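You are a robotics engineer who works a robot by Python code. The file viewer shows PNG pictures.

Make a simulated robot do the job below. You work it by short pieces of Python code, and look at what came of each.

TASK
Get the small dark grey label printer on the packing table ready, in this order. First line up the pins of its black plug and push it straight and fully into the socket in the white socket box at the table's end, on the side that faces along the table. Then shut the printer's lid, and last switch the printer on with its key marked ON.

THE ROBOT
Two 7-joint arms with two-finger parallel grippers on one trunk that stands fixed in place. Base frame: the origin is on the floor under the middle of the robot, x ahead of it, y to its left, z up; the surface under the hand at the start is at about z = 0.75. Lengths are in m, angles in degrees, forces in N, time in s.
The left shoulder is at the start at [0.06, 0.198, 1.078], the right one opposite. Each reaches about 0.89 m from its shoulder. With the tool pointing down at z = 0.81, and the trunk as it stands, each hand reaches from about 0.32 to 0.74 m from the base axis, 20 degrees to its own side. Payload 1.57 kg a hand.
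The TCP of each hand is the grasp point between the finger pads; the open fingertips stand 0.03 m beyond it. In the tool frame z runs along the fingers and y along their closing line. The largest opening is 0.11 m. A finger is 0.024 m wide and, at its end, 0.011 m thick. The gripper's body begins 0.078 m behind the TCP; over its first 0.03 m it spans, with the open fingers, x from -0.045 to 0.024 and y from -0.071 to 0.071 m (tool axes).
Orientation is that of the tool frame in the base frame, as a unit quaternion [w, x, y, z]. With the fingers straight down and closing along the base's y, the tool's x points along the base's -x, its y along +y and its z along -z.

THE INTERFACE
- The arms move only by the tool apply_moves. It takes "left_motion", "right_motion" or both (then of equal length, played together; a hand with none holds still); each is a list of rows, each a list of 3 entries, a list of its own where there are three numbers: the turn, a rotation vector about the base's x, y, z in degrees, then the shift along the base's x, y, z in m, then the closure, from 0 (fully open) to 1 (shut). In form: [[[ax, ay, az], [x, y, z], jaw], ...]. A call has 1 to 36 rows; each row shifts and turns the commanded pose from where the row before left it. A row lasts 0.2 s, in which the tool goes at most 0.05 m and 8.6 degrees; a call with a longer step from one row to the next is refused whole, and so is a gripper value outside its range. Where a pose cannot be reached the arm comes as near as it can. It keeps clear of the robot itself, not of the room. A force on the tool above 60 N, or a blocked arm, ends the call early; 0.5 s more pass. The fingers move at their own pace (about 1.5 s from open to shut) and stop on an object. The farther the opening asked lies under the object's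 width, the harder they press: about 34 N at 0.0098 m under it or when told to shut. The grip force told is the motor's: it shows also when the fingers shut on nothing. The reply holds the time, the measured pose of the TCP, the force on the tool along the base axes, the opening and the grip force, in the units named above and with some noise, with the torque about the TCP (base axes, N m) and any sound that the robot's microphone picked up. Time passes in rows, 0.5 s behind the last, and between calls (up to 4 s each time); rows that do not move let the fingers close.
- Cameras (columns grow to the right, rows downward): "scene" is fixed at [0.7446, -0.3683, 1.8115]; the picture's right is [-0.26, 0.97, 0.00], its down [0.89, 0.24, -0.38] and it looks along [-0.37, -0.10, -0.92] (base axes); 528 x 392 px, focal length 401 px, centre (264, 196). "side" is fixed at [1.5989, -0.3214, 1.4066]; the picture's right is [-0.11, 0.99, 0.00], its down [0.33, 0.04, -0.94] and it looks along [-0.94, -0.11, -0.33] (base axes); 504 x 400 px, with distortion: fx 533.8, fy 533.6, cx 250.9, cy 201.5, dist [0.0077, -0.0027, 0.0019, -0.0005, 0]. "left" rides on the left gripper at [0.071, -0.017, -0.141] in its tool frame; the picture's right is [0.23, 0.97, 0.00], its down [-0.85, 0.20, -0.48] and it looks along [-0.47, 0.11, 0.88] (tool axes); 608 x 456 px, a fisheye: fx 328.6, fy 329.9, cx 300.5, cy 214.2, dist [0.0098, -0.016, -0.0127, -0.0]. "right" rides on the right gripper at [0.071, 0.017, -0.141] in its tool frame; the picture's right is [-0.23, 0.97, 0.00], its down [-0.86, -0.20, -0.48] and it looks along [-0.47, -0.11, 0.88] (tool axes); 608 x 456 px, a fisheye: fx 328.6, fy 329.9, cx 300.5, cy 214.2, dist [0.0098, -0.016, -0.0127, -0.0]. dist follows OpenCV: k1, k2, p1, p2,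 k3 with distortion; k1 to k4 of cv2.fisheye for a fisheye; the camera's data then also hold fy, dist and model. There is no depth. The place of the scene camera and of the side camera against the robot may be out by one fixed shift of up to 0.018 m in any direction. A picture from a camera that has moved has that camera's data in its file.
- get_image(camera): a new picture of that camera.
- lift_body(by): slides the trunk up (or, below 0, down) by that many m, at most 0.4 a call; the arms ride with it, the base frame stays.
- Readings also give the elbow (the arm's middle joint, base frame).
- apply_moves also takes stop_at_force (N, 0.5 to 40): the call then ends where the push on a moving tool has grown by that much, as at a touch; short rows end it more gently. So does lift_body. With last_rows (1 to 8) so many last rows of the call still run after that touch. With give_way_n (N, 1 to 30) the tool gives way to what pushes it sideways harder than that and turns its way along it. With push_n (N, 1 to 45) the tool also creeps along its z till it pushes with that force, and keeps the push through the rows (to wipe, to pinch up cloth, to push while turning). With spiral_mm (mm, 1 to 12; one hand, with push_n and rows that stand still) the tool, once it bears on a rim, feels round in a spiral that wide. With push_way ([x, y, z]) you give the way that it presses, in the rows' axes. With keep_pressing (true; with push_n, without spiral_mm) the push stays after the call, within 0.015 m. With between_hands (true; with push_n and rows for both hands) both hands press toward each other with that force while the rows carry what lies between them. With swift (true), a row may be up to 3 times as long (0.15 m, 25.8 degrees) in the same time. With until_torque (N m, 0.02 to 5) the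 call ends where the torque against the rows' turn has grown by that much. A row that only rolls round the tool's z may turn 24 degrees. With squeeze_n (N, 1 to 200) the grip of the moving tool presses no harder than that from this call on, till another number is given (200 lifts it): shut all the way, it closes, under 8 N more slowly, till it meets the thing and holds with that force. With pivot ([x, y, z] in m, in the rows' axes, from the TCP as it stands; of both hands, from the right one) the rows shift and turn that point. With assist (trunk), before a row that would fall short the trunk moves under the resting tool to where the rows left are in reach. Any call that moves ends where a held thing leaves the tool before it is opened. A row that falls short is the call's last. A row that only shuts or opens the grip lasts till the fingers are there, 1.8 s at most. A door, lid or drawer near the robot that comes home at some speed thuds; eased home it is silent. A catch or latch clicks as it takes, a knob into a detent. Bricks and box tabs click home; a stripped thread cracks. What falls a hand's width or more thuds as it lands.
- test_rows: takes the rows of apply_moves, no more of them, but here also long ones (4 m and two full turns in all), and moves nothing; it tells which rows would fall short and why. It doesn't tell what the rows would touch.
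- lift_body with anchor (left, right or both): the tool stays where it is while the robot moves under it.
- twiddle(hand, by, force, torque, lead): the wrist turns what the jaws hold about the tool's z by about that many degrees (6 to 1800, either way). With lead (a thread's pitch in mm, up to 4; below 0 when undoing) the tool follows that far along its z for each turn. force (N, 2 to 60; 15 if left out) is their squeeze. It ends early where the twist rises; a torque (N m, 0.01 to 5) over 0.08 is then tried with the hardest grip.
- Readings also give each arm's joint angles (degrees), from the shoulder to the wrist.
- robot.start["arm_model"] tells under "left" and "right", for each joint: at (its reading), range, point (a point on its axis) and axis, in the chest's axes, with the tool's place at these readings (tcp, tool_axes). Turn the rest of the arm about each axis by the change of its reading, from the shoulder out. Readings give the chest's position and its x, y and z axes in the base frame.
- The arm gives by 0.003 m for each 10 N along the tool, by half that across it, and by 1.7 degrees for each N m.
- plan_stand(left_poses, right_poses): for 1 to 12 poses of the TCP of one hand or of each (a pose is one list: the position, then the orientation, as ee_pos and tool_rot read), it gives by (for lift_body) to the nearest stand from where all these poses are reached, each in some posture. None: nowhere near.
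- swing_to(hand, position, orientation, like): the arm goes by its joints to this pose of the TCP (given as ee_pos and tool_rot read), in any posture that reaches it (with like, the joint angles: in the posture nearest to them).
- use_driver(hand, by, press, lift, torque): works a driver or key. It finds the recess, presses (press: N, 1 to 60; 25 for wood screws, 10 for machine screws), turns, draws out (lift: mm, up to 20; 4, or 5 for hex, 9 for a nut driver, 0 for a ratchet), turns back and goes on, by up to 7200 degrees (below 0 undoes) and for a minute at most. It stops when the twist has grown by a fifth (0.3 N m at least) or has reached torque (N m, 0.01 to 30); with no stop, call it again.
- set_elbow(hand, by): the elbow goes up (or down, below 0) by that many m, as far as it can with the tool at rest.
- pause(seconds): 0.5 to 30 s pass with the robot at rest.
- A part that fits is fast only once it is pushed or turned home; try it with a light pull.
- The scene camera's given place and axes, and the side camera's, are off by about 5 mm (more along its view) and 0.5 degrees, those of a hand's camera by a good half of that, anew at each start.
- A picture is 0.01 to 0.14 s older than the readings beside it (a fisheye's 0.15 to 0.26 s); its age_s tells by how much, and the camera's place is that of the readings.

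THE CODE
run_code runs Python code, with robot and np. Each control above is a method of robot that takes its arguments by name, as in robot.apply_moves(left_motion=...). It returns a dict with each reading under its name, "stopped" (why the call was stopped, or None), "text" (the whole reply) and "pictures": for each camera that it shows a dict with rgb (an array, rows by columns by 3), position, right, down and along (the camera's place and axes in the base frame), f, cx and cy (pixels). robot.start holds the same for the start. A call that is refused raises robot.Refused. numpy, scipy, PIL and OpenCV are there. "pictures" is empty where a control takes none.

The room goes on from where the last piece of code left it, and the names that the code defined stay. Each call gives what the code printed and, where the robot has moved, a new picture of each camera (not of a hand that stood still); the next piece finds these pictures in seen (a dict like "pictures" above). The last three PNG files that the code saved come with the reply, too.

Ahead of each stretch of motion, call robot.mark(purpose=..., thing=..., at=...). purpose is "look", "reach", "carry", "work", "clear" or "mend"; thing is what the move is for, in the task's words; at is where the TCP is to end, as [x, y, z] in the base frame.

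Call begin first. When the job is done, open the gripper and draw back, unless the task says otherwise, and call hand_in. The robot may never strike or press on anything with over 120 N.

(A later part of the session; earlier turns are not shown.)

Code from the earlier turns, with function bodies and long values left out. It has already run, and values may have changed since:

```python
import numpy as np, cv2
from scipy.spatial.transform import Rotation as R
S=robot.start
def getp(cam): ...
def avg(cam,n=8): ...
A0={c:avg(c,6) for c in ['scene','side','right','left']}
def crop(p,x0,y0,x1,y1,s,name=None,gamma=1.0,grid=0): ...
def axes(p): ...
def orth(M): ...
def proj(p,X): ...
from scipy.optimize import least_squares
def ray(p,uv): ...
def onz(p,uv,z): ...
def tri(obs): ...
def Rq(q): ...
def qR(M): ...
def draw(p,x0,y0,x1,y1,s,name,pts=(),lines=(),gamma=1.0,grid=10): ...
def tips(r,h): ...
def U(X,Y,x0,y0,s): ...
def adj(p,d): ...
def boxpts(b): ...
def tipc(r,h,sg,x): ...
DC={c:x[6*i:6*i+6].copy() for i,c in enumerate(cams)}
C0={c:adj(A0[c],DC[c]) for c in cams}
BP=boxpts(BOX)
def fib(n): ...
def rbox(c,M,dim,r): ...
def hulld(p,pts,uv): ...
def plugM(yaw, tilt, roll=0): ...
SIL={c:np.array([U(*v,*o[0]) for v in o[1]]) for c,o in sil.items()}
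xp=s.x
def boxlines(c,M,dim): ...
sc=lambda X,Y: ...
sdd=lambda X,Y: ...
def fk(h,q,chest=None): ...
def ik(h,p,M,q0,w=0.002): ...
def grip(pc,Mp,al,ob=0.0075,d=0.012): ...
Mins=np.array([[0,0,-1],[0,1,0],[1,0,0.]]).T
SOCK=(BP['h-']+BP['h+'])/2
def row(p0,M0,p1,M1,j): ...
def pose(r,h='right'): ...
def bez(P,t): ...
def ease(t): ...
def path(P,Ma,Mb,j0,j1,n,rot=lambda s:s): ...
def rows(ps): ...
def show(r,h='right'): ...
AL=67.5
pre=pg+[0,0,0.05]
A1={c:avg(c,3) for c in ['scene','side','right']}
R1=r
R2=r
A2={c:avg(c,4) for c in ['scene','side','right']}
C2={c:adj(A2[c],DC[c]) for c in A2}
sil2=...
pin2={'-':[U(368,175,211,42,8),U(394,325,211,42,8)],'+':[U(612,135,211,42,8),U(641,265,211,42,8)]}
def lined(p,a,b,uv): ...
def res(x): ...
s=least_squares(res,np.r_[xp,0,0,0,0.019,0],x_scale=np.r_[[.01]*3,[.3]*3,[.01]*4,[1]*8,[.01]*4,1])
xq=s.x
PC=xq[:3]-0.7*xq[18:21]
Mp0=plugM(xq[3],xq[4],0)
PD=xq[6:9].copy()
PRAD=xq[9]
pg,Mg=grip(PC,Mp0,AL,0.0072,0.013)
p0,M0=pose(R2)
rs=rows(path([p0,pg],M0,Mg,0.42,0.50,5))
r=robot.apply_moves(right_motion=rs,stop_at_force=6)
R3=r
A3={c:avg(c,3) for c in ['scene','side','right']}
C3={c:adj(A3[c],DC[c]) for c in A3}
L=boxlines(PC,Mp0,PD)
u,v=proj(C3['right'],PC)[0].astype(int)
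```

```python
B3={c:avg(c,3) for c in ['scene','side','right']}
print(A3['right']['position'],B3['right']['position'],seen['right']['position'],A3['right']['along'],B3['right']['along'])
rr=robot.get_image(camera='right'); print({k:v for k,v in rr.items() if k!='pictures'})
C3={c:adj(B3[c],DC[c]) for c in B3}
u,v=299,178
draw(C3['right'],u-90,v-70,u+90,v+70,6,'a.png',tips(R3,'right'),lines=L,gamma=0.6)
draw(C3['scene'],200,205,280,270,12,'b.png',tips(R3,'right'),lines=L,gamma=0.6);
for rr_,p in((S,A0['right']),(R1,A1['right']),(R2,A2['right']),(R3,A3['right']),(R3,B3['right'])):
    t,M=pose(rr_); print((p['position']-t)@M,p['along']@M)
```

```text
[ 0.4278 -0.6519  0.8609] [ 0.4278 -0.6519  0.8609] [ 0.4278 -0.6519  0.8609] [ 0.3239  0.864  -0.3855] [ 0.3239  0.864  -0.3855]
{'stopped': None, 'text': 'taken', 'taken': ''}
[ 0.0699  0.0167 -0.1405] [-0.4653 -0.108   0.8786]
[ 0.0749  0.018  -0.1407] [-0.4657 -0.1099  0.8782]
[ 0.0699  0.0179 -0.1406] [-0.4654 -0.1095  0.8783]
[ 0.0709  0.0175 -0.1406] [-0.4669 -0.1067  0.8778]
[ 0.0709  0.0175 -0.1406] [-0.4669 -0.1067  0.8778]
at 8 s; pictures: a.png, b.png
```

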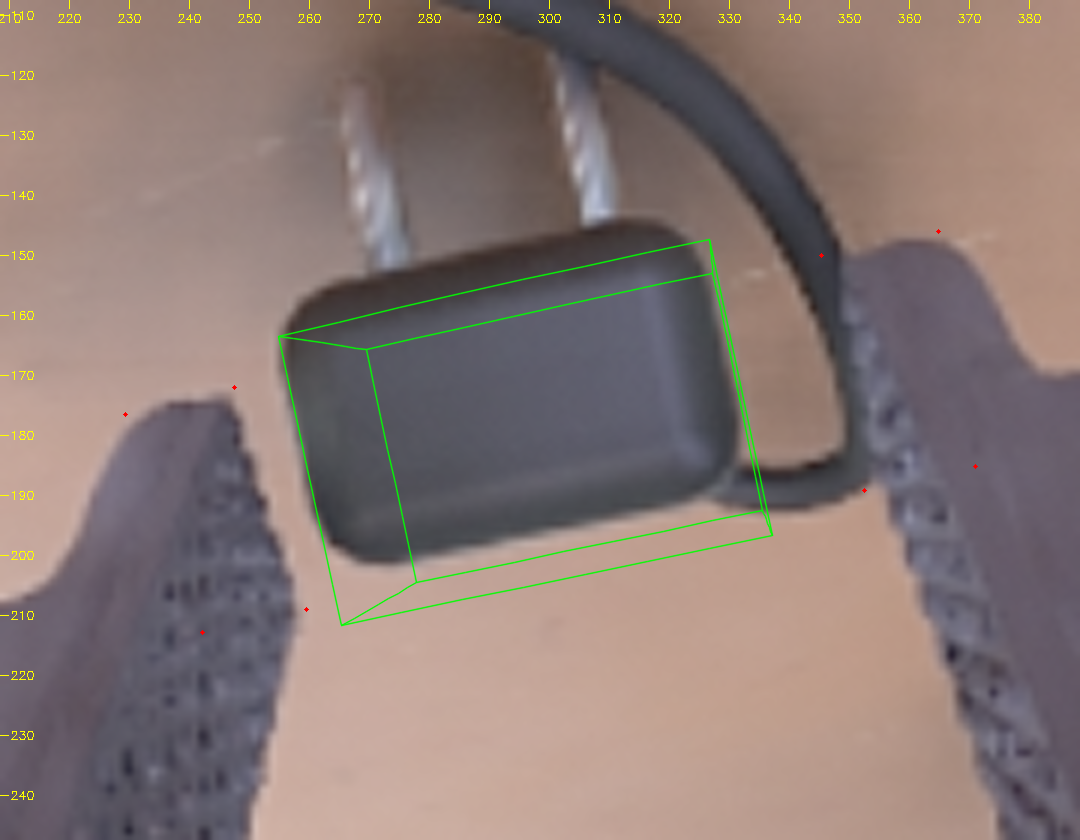

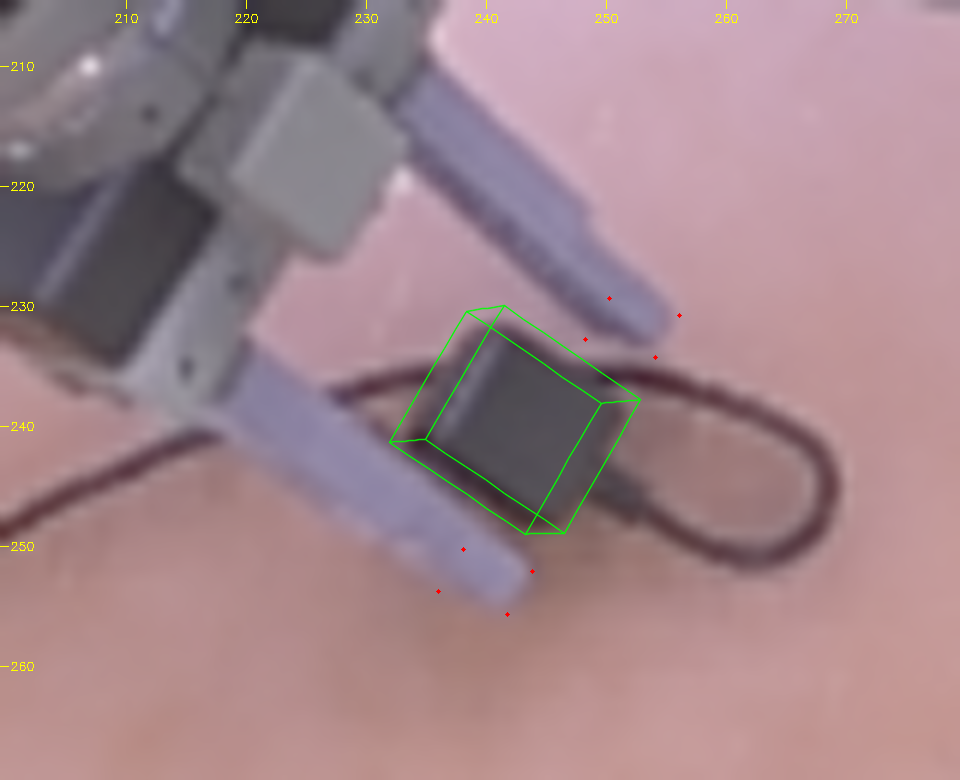

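```python
d=-0.0025*Mp0[:,2]+0.0007*Mp0[:,1]+0.001*Mp0[:,0]
Z=[0,0,0]
robot.mark(purpose='reach',thing='black plug',at=[float(v) for v in pg+d])
r=robot.apply_moves(right_motion=[[Z,[float(v) for v in d],0.56],[Z,Z,0.63],[Z,Z,1.0],[Z,Z,1.0]]); show(r); R4=r
A4={c:avg(c,3) for c in ['scene','side','right']}
C4={c:adj(A4[c],DC[c]) for c in A4}
draw(C4['right'],u-90,v-70,u+90,v+70,6,'a.png',tips(R4,'right'),gamma=0.6)
draw(C4['side'],150,230,270,330,8,'b.png',gamma=0.6);
```

```text
stopped: None
time_s: 9.7
right_ee_pos: [0.4785, -0.5166, 0.7951]
right_tool_rot: [0.265, -0.581, 0.741, 0.206]
right_force: [-0.1, -0.7, 1.8]
right_mean force: [-0.04, -0.37, 0.59]
right_torque: [-0.06, 0.05, -0.02]
right_opening: 0.0352
right_finger_force: 33.6
right_joint angles: [58.2, 65.5, 15.1, 45.6, 4.7, 78.3, -130.0]
right_elbow: [0.2248, -0.4637, 1.1464]
right joints allow a turn about the tool's z of: [310.0, -50.0]
trunk travel left (down, up): [-0.586, 0.004]
chest position: [0.0017, -0.0007, 1.1369]
at 10 s; pictures: scene, right, side, a.png, b.png
```

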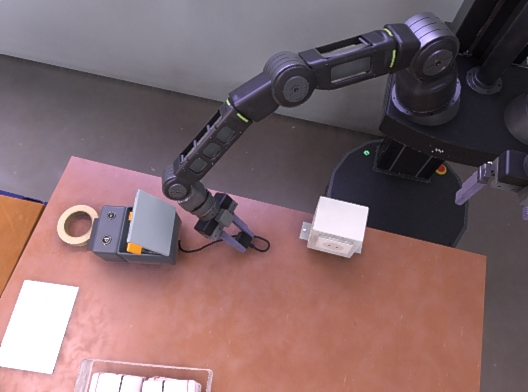

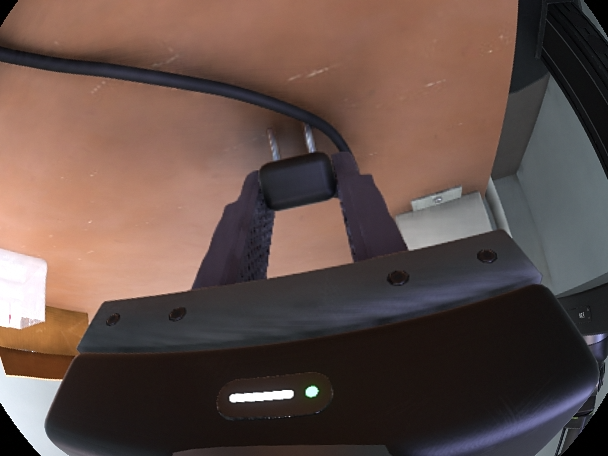

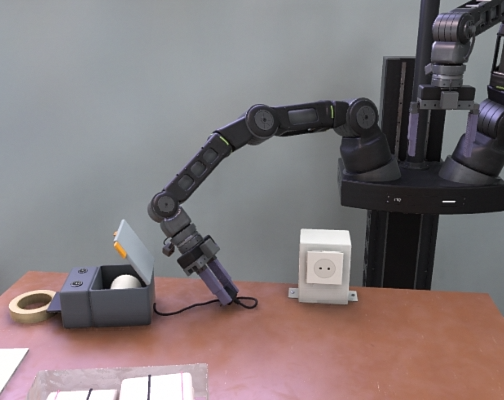

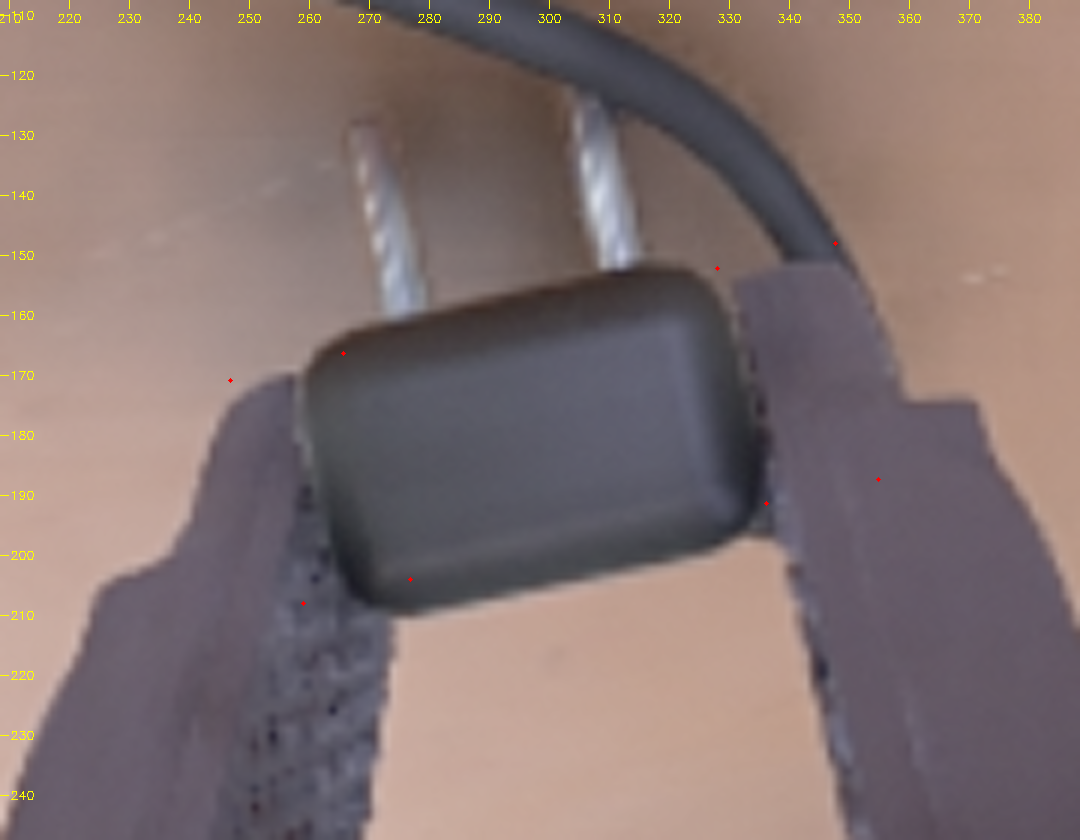

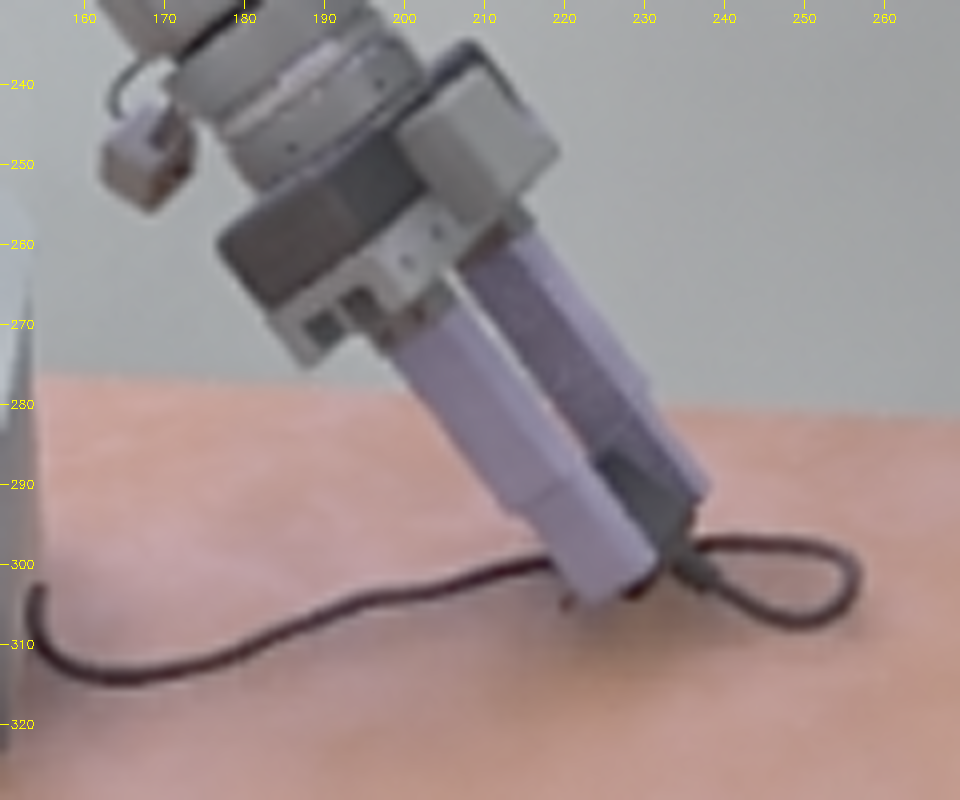

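```python
crop(A0['scene'],170,222,275,260,12,'a.png',0.7,5)
crop(A0['side'],145,280,262,322,11,'b.png',0.7,5)
crop(A1['right'],90,160,290,260,6,'c.png',0.6,10);
```

```text
at 10 s; pictures: a.png, b.png, c.png
```

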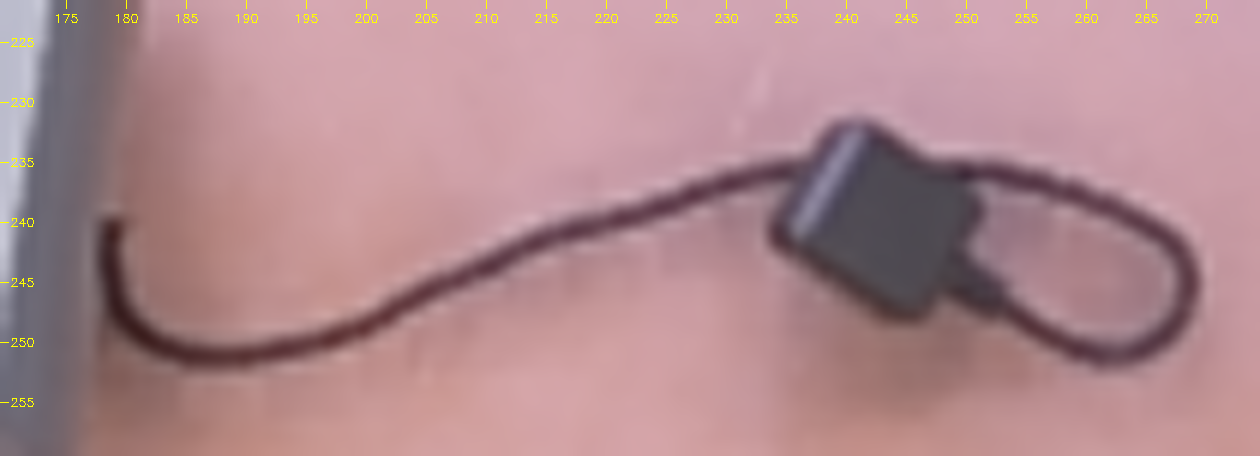

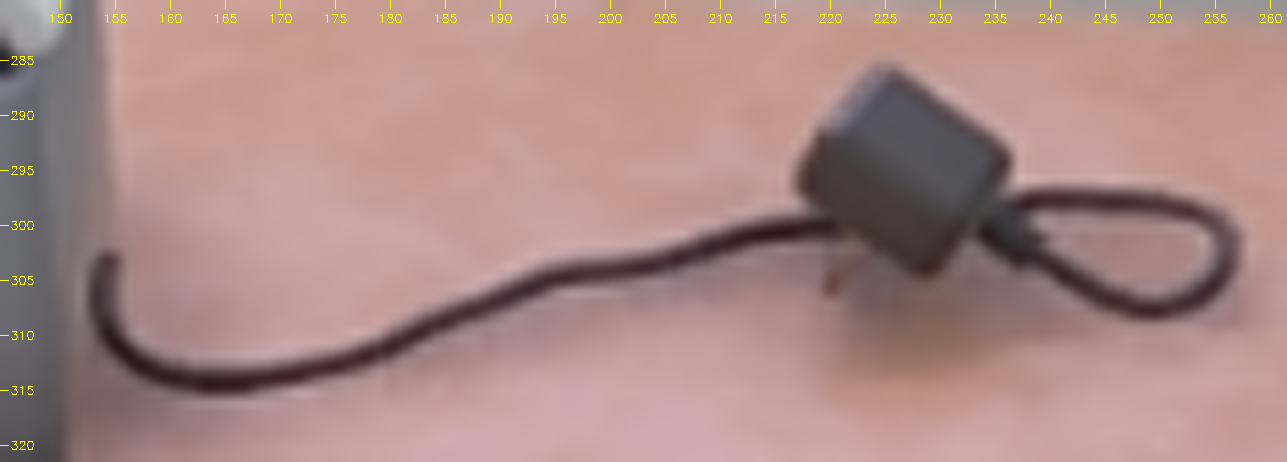

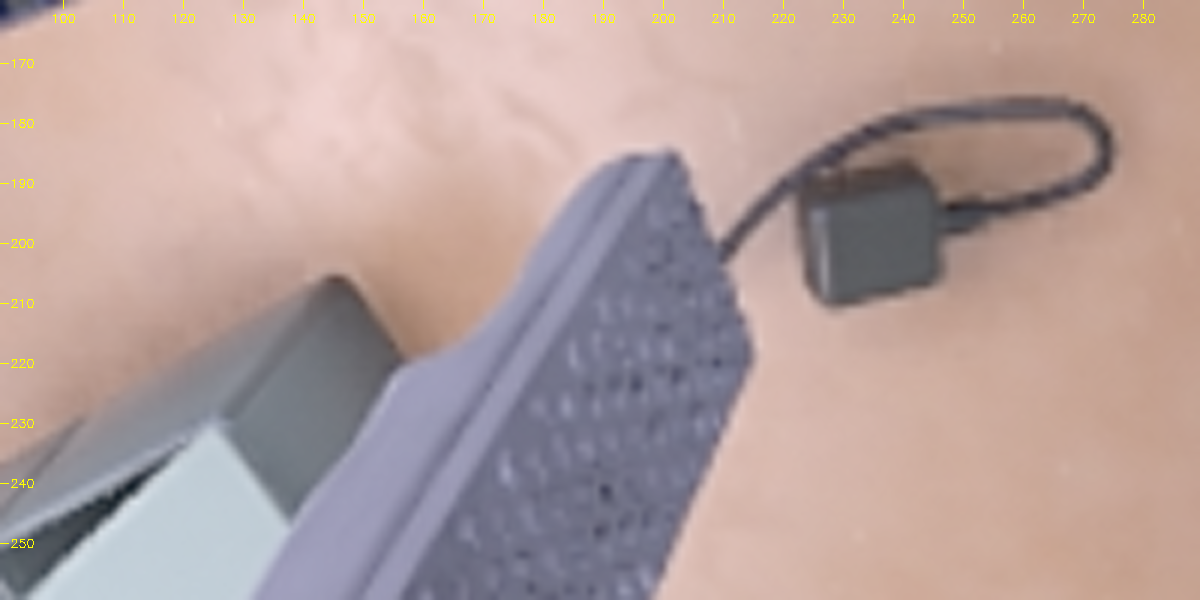

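```python
cs=[(112,220),(112,260),(120,305),(150,340),(215,358),(290,350),(365,328),(420,292),(490,263),(550,235),(640,213),(720,185),(790,170),(960,170),(1010,174),(1090,198),(1165,235),(1188,285),(1165,335),(1112,357),(1060,340),(1003,303)]
sd_=np.array([U(*q,145,280,11) for q in [(107,257),(103,295),(113,340),(150,370),(220,383),(300,373),(380,352),(440,320),(500,297),(560,275),(650,263),(740,235),(820,226),(1020,203),(1100,198),(1180,204),(1222,222),(1228,255),(1205,295),(1150,310),(1100,293),(1040,256)]])
def polyd(uv,Pl):
    a,b=Pl[:-1],Pl[1:]; t=np.clip(((uv-a)*(b-a)).sum(1)/((b-a)**2).sum(1),0,1); return np.linalg.norm(a+t[:,None]*(b-a)-uv,axis=1).min()
CB=[]
for q in cs:
    uv=U(*q,170,222,12); zs=np.arange(0.751,0.772,0.0005)
    Xs=[onz(C0['scene'],uv,z) for z in zs]; e=[polyd(proj(C0['side'],X)[0],sd_)+ (X[2]-0.75)*20 for X in Xs]; CB.append(Xs[int(np.argmin(e))])
CB=np.array(CB); print(CB); Lc=np.linalg.norm(np.diff(CB,axis=0),axis=1).sum(); print('length',Lc)
end=SOCK+[0.012,0,-0.034]; print('need',np.linalg.norm(end-CB[0]),(CB[-1]-xq[:3])@Mp0)
```

```text
[[ 0.5224 -0.6763  0.769 ]
 [ 0.5299 -0.6749  0.763 ]
 [ 0.5386 -0.6707  0.7595]
 [ 0.5439 -0.6623  0.7565]
 [ 0.5435 -0.6475  0.7535]
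 [ 0.5374 -0.6319  0.753 ]
 [ 0.5284 -0.6169  0.7535]
 [ 0.5174 -0.6073  0.7545]
 [ 0.5074 -0.5935  0.7565]
 [ 0.4978 -0.5822  0.757 ]
 [ 0.4872 -0.5643  0.755 ]
 [ 0.4765 -0.5484  0.756 ]
 [ 0.4686 -0.5342  0.7545]
 [ 0.4594 -0.4963  0.7565]
 [ 0.4578 -0.4849  0.758 ]
 [ 0.4594 -0.4655  0.7605]
 [ 0.4636 -0.4469  0.761 ]
 [ 0.4719 -0.4393  0.755 ]
 [ 0.4846 -0.4414  0.7555]
 [ 0.4921 -0.4518  0.7535]
 [ 0.4917 -0.464   0.7555]
 [ 0.4884 -0.478   0.762 ]]
length 0.3388650920392133
need 0.40270789679623303 [ 0.0357 -0.0001  0.0015]
at 10 s; pictures: none, as the robot has not moved
```

```python
p0,M0=pose(R4)
p0=pg+d  # best estimate of where the hand stands
GP=(PC-p0)@M0; GM=M0.T@Mp0   # plug in the tool frame
print(GP,GM)
_,Mi=grip(SOCK,Mins,AL)
def tcp_for(pc,M=None):
    M=Mi if M is None else M
    return np.array(pc)-M@GP
p1=tcp_for([0.512,-0.372,0.85])
ps=path([p0,p0+[0.005,0.015,0.05],p1+[0,-0.06,0],p1],M0,Mi,1,1,16,rot=lambda s:(s-0.08)/0.92)
rs=rows(ps); print(max(np.linalg.norm(a[0]) for a in rs),max(np.linalg.norm(a[1]) for a in rs))
for p,M,j in ps[::2]:
    e=p+M@(GP+GM@[0.036,0,0]); print(p,e,np.linalg.norm(e-CB[0]).round(3))
t=robot.test_rows(right_motion=rs)['text']; print(t)
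if t.startswith('every'):
    robot.mark(purpose='carry',thing='black plug',at=[float(v) for v in tcp_for(SOCK+[0.05,0,0])])
    r=robot.apply_moves(right_motion=rs); show(r); R5=r; print(p1)
    A5={c:avg(c,3) for c in ['scene','side','right']}
    C5={c:adj(A5[c],DC[c]) for c in A5}
    draw(C5['side'],130,200,370,335,5,'a.png',gamma=0.7)
    draw(C5['scene'],150,170,380,290,5,'b.png',gamma=0.7);
```

```text
[ 0.0047 -0.0006  0.0179] [[-0.3824 -0.0006 -0.924 ]
 [ 0.0024  1.     -0.0017]
 [ 0.924  -0.0029 -0.3824]]
8.522584491203792 0.01548661523803174
[ 0.4783 -0.5165  0.7956] [ 0.4883 -0.4784  0.7617] 0.201
[ 0.4799 -0.5124  0.8059] [ 0.4899 -0.4744  0.772 ] 0.205
[ 0.4844 -0.5025  0.8207] [ 0.4956 -0.469   0.7827] 0.209
[ 0.4924 -0.485   0.8361] [ 0.5034 -0.4583  0.7929] 0.22
[ 0.5026 -0.4608  0.8489] [ 0.5111 -0.4419  0.8013] 0.237
[ 0.5125 -0.4329  0.8578] [ 0.5162 -0.4216  0.8072] 0.258
[ 0.5194 -0.406   0.8626] [ 0.5173 -0.4007  0.811 ] 0.279
[ 0.5226 -0.3844  0.8644] [ 0.515  -0.383   0.8131] 0.297
[ 0.5232 -0.3714  0.8647] [ 0.512  -0.3719  0.814 ] 0.308
every row is in reach
stopped: None
time_s: 13.3
right_ee_pos: [0.5226, -0.3716, 0.8652]
right_tool_rot: [-0.194, 0.002, 0.981, -0.005]
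right_force: [-0.7, -2.6, -1.6]
right_torque: [-0.17, -0.08, 0.05]
right_opening: 0.0352
right_finger_force: 34.6
right_joint angles: [6.9, 55.9, -19.5, 65.4, -10.2, 75.7, -12.1]
right_elbow: [0.3305, -0.2871, 1.2593]
right joints allow a turn about the tool's z of: [200.0, -170.0]
trunk travel left (down, up): [-0.586, 0.004]
chest position: [0.0014, -0.0015, 1.1386]
[ 0.5232 -0.3714  0.8647]
at 13 s; pictures: scene, right, side, a.png, b.png
```

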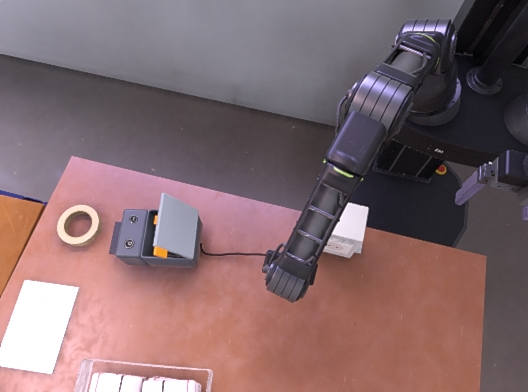

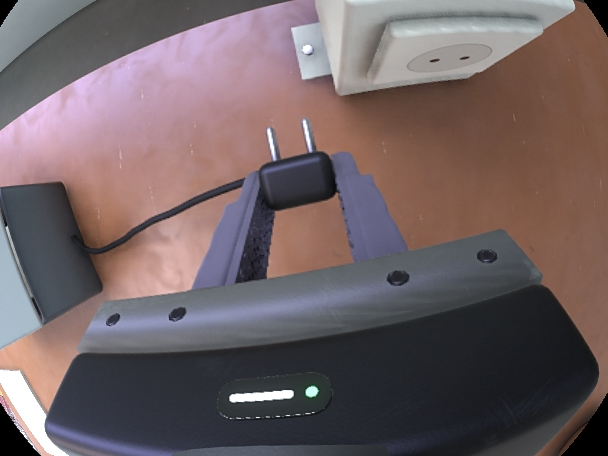

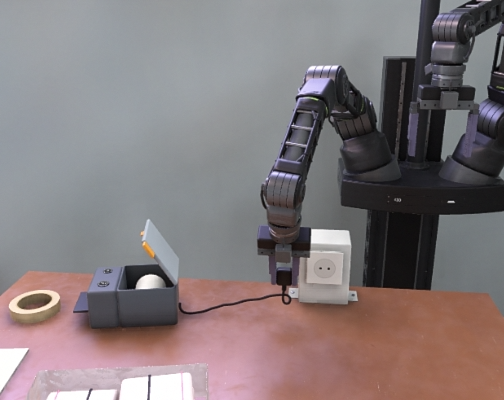

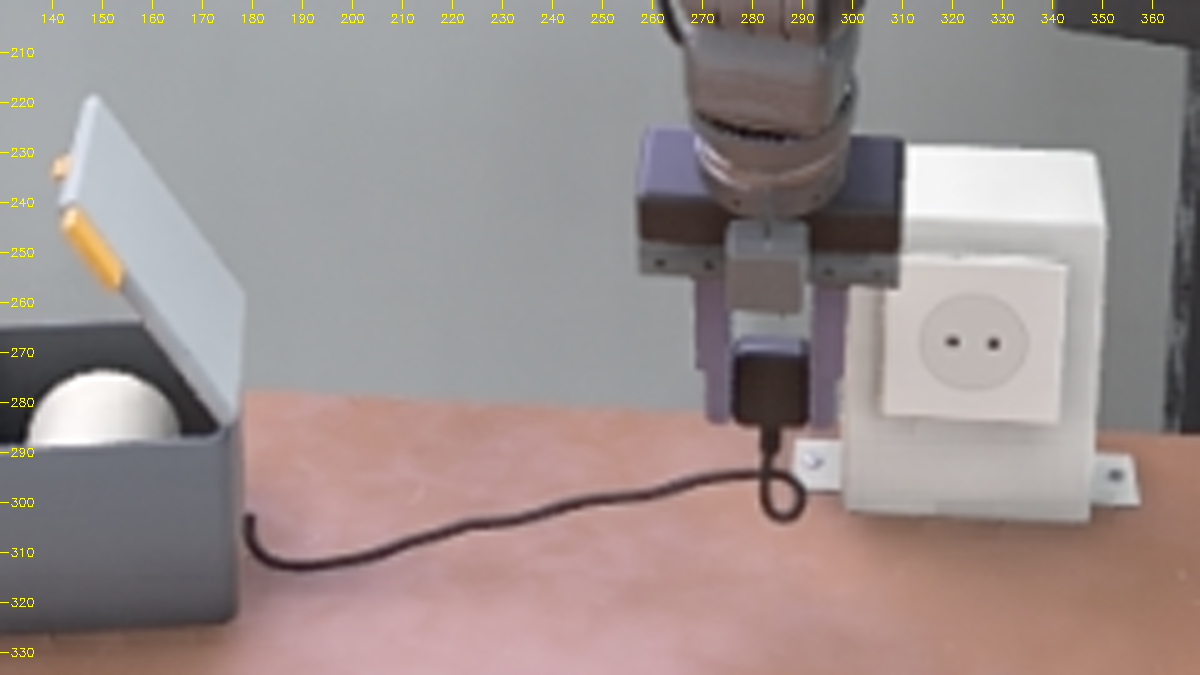

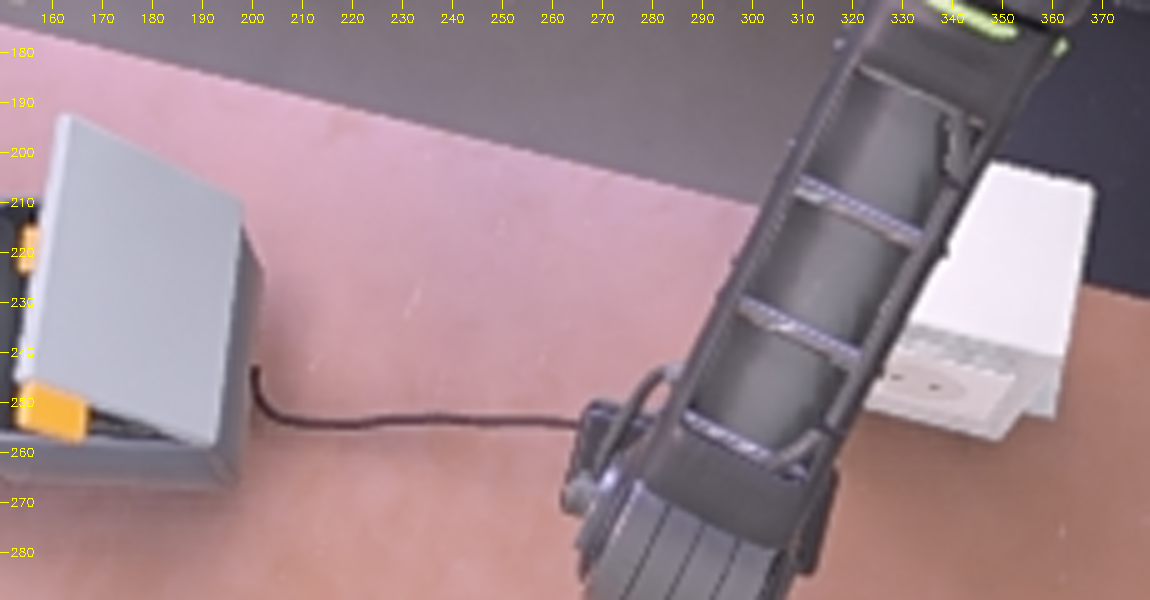

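```python
r=robot.pause(seconds=1.0); show(r); R6=r
A6={c:avg(c,4) for c in ['scene','side','right','left']}
C6={c:adj(A6[c],DC[c]) for c in A6}
draw(C6['side'],165,255,315,330,8,'a.png',gamma=0.7)
draw(C6['right'],0,150,280,330,4,'b.png',gamma=0.6)
draw(C6['left'],0,30,220,220,5,'c.png',gamma=0.6);
```

```text
stopped: None
time_s: 14.3
right_ee_pos: [0.5225, -0.3715, 0.8653]
right_tool_rot: [-0.194, 0.002, 0.981, -0.004]
right_force: [-0.7, -3.1, -1.0]
right_mean force: [0.27, -2.64, -1.52]
right_torque: [-0.15, -0.06, 0.03]
right_opening: 0.0352
right_finger_force: 33.4
right_joint angles: [6.9, 55.9, -19.5, 65.4, -10.2, 75.8, -12.1]
right_elbow: [0.3305, -0.2871, 1.2593]
trunk travel left (down, up): [-0.586, 0.004]
chest position: [0.0013, -0.0015, 1.1386]
at 14 s; pictures: scene, side, a.png, b.png, c.png
```

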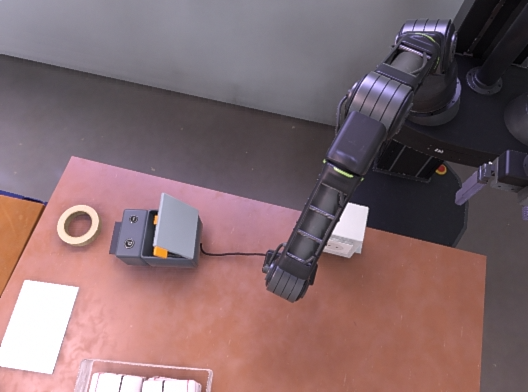

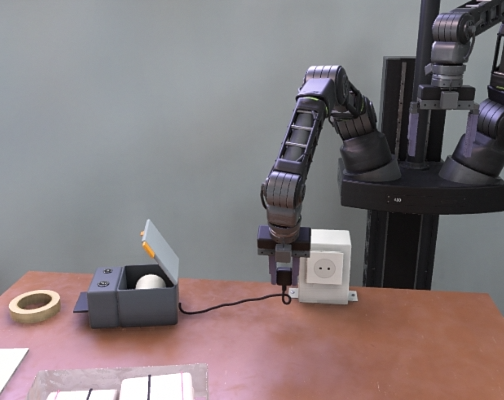

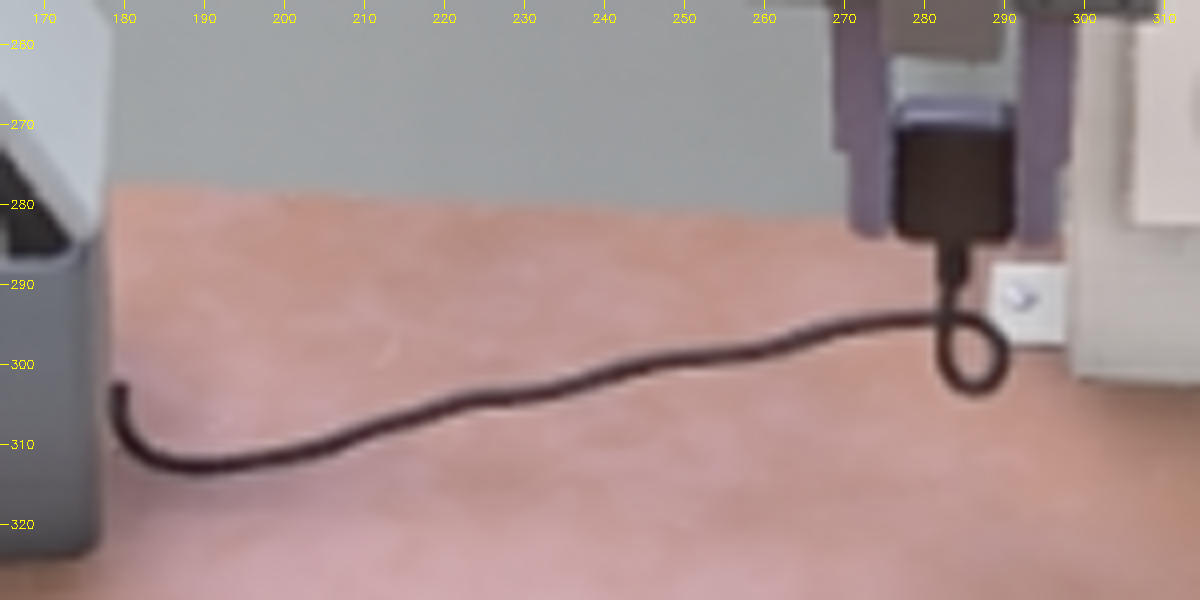

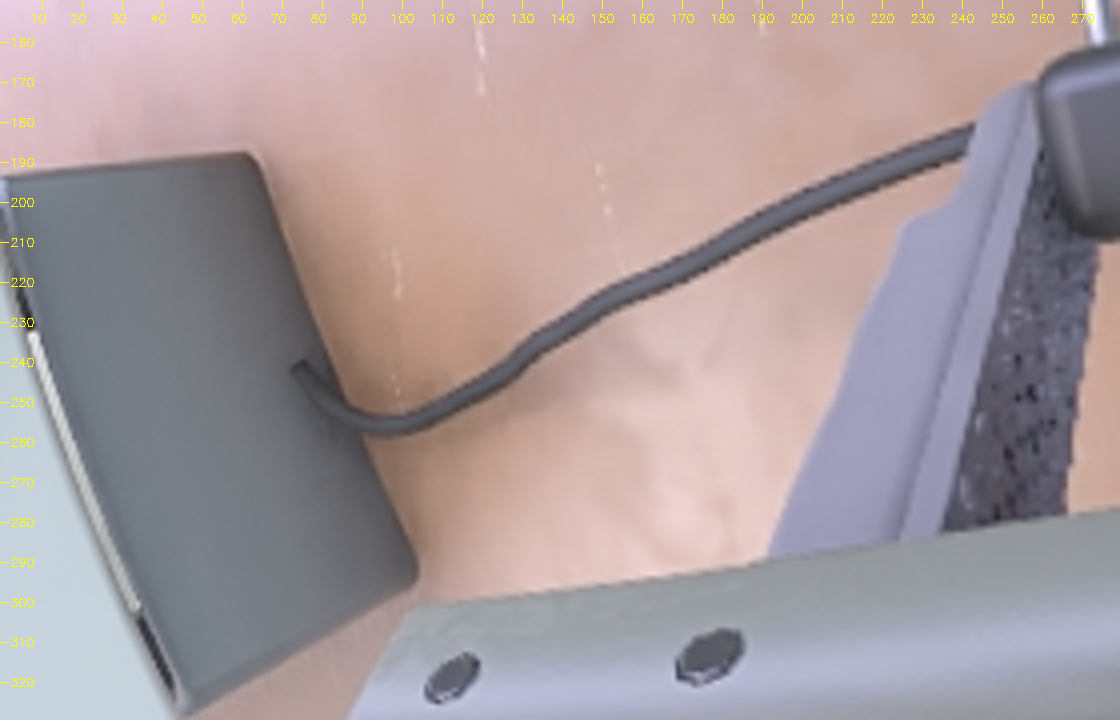

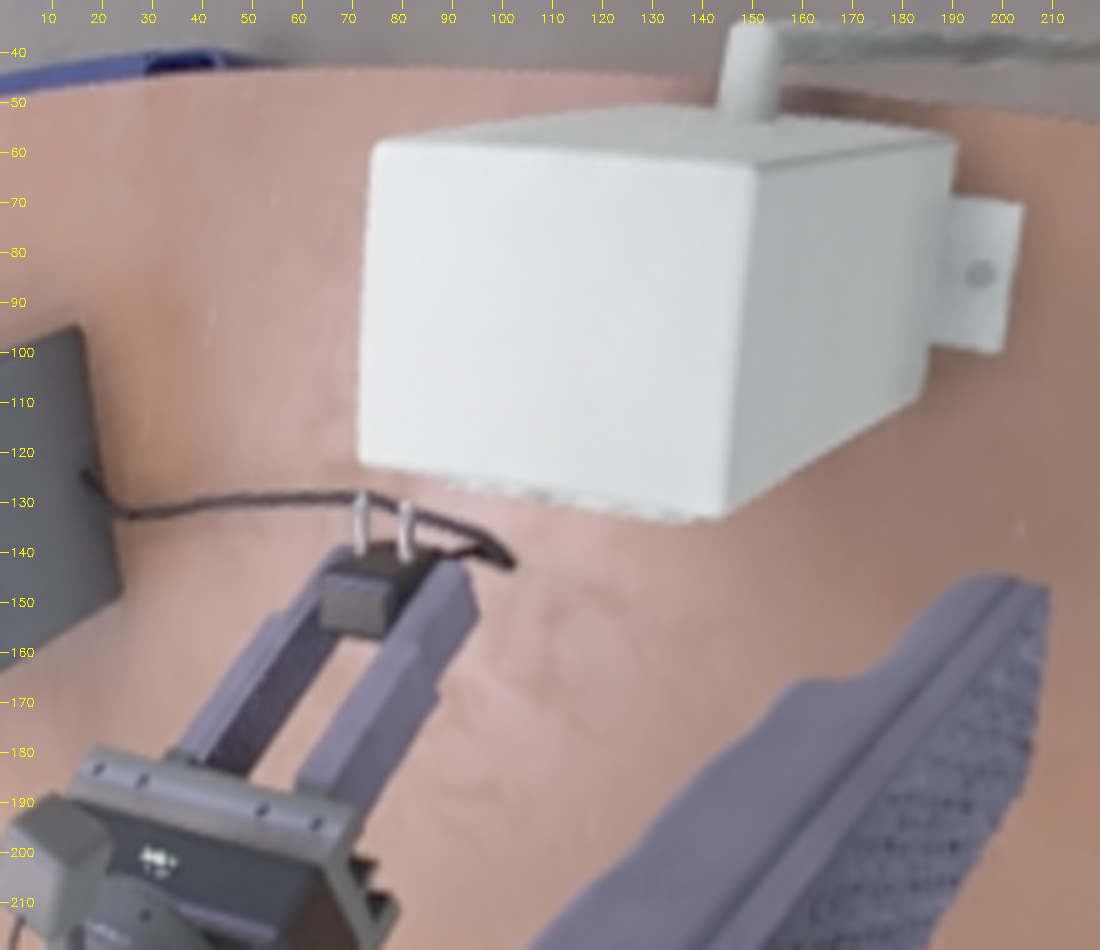

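```python
print(proj(C6['right'],np.array([BP[k] for k in ['h-','h+','pt-','pt+','pb-','pb+','bf-','bf+']])))
crop(A6['right'],280,0,590,110,5,'a.png',1.0,10)
crop(A6['right'],245,108,350,218,10,'b.png',0.7,10)
crop(A6['side'],262,245,350,295,16,'c.png',0.7,5);
```

```text
[[426.3952  58.5172]
 [456.4964  55.134 ]
 [383.2412  36.8193]
 [534.8735  27.9653]
 [365.0416  86.2784]
 [475.1291  70.2301]
 [334.9062  98.5253]
 [464.1832  77.142 ]]
at 14 s; pictures: a.png, b.png, c.png
```

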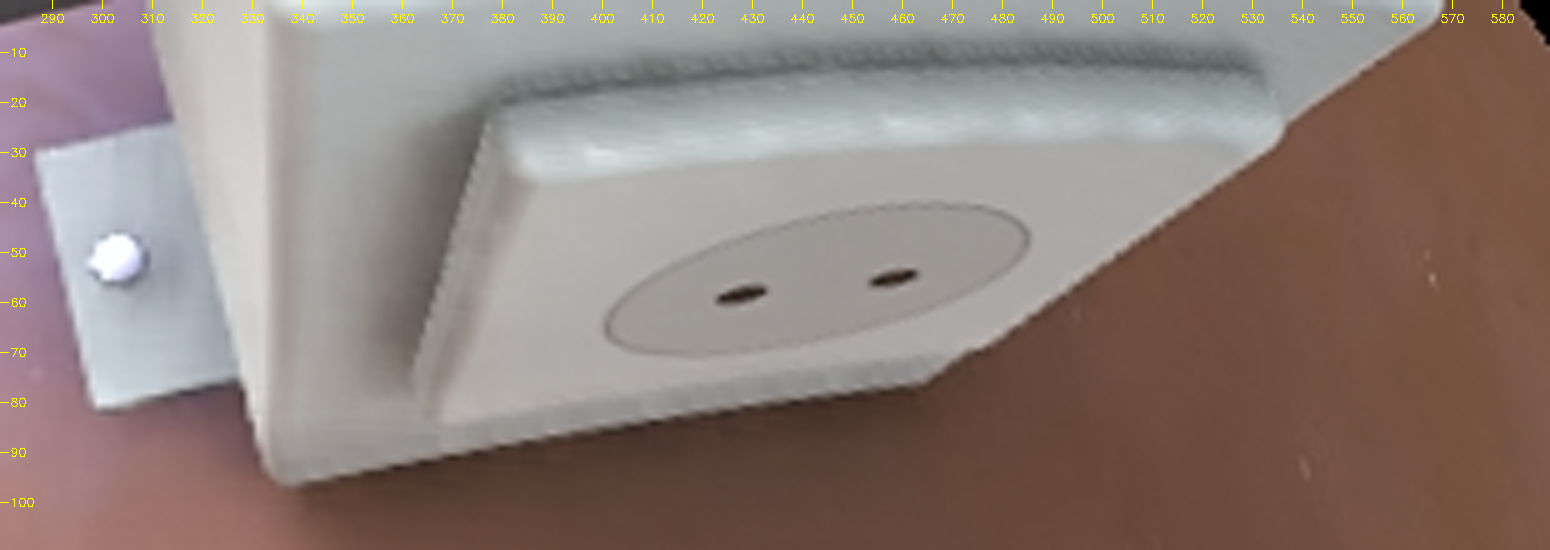

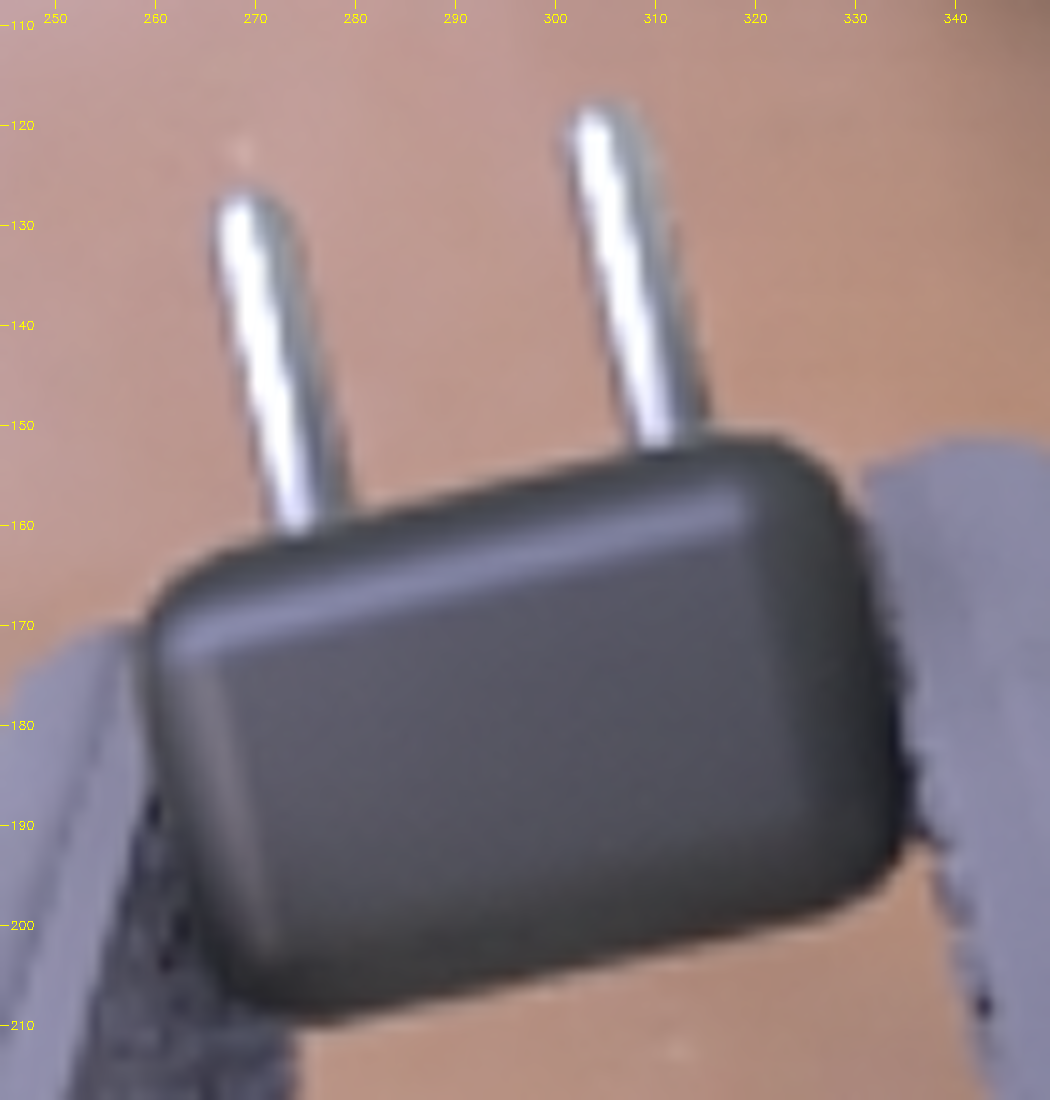

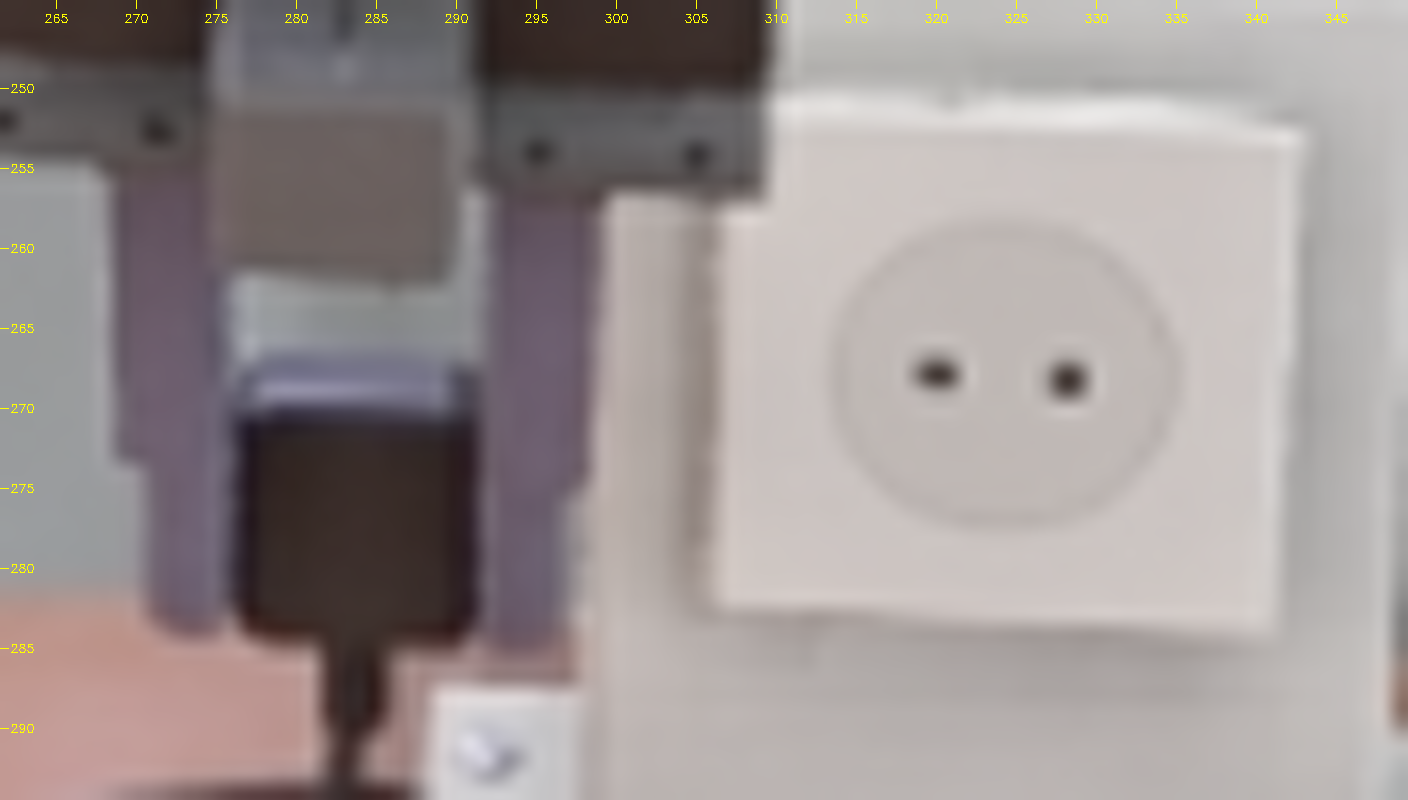

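```python
ur=lambda X,Y:U(X,Y,245,108,10)
silr=np.array([ur(*q) for q in [(140,630),(160,585),(215,550),(400,505),(500,480),(590,460),(740,434),(800,443),(840,490),(875,590),(900,720),(906,820),(892,875),(830,915),(700,946),(560,977),(420,1008),(330,1025),(270,1015),(215,965),(185,880),(158,760)]])
pinr={-1:[ur(245,190),ur(255,240),ur(311,515)],1:[ur(605,100),ur(613,150),ur(671,435)]}
def fitplug(C,holes_r,extra_r,sil_s,pinl=None,x0=None):
    def res(x):
        M=R.from_rotvec(x[3:6]).as_matrix()@Mins; dim=x[6:9]; pts=rbox(x[:3],M,dim,x[9])
        cam=adj(C['right'],x[11:17]); r=[hulld(cam,pts,silr)/0.4]
        if sil_s is not None: r+=[(hulld(C['side'],pts,sil_s+x[17:19])+0.2)/0.3]
        for sg in(-1,1):
            a=x[:3]+M@[0,sg*0.0095,-dim[2]/2]; b=a-M[:,2]*x[10]
            r+=[[lined(cam,a,b,uv)/0.3 for uv in pinr[sg][1:]],(proj(cam,b)[0]-pinr[sg][0])/0.6]
        r+=[((proj(cam,np.array([BP['h-'],BP['h+']]))-holes_r)/0.3).ravel()]
        r+=[(proj(cam,X)[0]-uv)/1.5 for X,uv in extra_r]
        r+=[(dim-PD)/0.0007,[(x[9]-PRAD)/0.001,(x[10]-0.019)/0.001],x[11:14]/0.0015,x[14:17]/0.004,x[17:19]/0.2,x[3:6]/0.03]
        return np.concatenate(r)
    s=least_squares(res,np.r_[x0,0,0,0,PD,PRAD,0.019,np.zeros(8)],x_scale=np.r_[[.01]*3,[.3]*3,[.01]*8,[.05]*3,1,1])
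    x=s.x; M=R.from_rotvec(x[3:6]).as_matrix()@Mins; tip=x[:3]-M[:,2]*(x[8]/2+x[10])
    sdv=np.sqrt(np.diag(np.linalg.inv(s.jac.T@s.jac)))
    print('centre',x[:3],'rot',np.degrees(x[3:6]),'dim',x[6:11],'cam',x[11:],'rms',np.sqrt(np.mean(s.fun**2)))
    print('sd',sdv[:3],np.degrees(sdv[3:6]),'tip - socket',tip-SOCK)
    return x,M,tip
ua=lambda X,Y:U(X,Y,280,0,5); us=lambda X,Y:U(X,Y,262,245,16)
SCREW=np.array([0.4034,-0.3554,0.7525])
x6,M6,tip6=fitplug(C6,np.array([ua(741,294.5),ua(894,277.5)]),[(SCREW,ua(118,258)),(np.array([0.3794,-0.365,0.7512]),ua(35,153)),(np.array([0.4289,-0.3654,0.7518]),ua(93,411)),(BP['bf-'],ua(275,490)),(BP['bf+'],ua(925,385))],
 np.array([us(*q) for q in [(290,353),(360,356),(430,360),(238,460),(234,560),(482,470),(480,570),(280,641),(430,646)]]),x0=[0.512,-0.372,0.85])
t6,Mt6=pose(R6); print((x6[:3]-t6)@Mt6, np.degrees(R.from_matrix(Mt6@Mi.T).as_rotvec()))
Lp=boxlines(x6[:3],M6,x6[6:9])+[(x6[:3]+M6@[0,sg*.0095,-x6[8]/2],x6[:3]+M6@[0,sg*.0095,-x6[8]/2-x6[10]]) for sg in(-1,1)]
draw(C6['left'],50,110,110,170,16,'a.png',[BP['tf-']],lines=Lp,gamma=0.6);
```

```text
centre [ 0.5086 -0.372   0.8506] rot [-0.7648  0.6431 -0.0772] dim [0.0386 0.035  0.0237 0.0057 0.0189] cam [ 0.0004 -0.0015  0.0027 -0.0034  0.0024 -0.0041 -0.154  -0.1114] rms 0.6493299137959194
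sd [0.0005 0.0004 0.0006] [0.6186 1.3815 0.321 ] tip - socket [ 0.0204 -0.0922  0.0015]
[ 0.0073 -0.0004  0.0189] [-0.4943 -0.1273 -0.1354]
at 14 s; pictures: a.png
```

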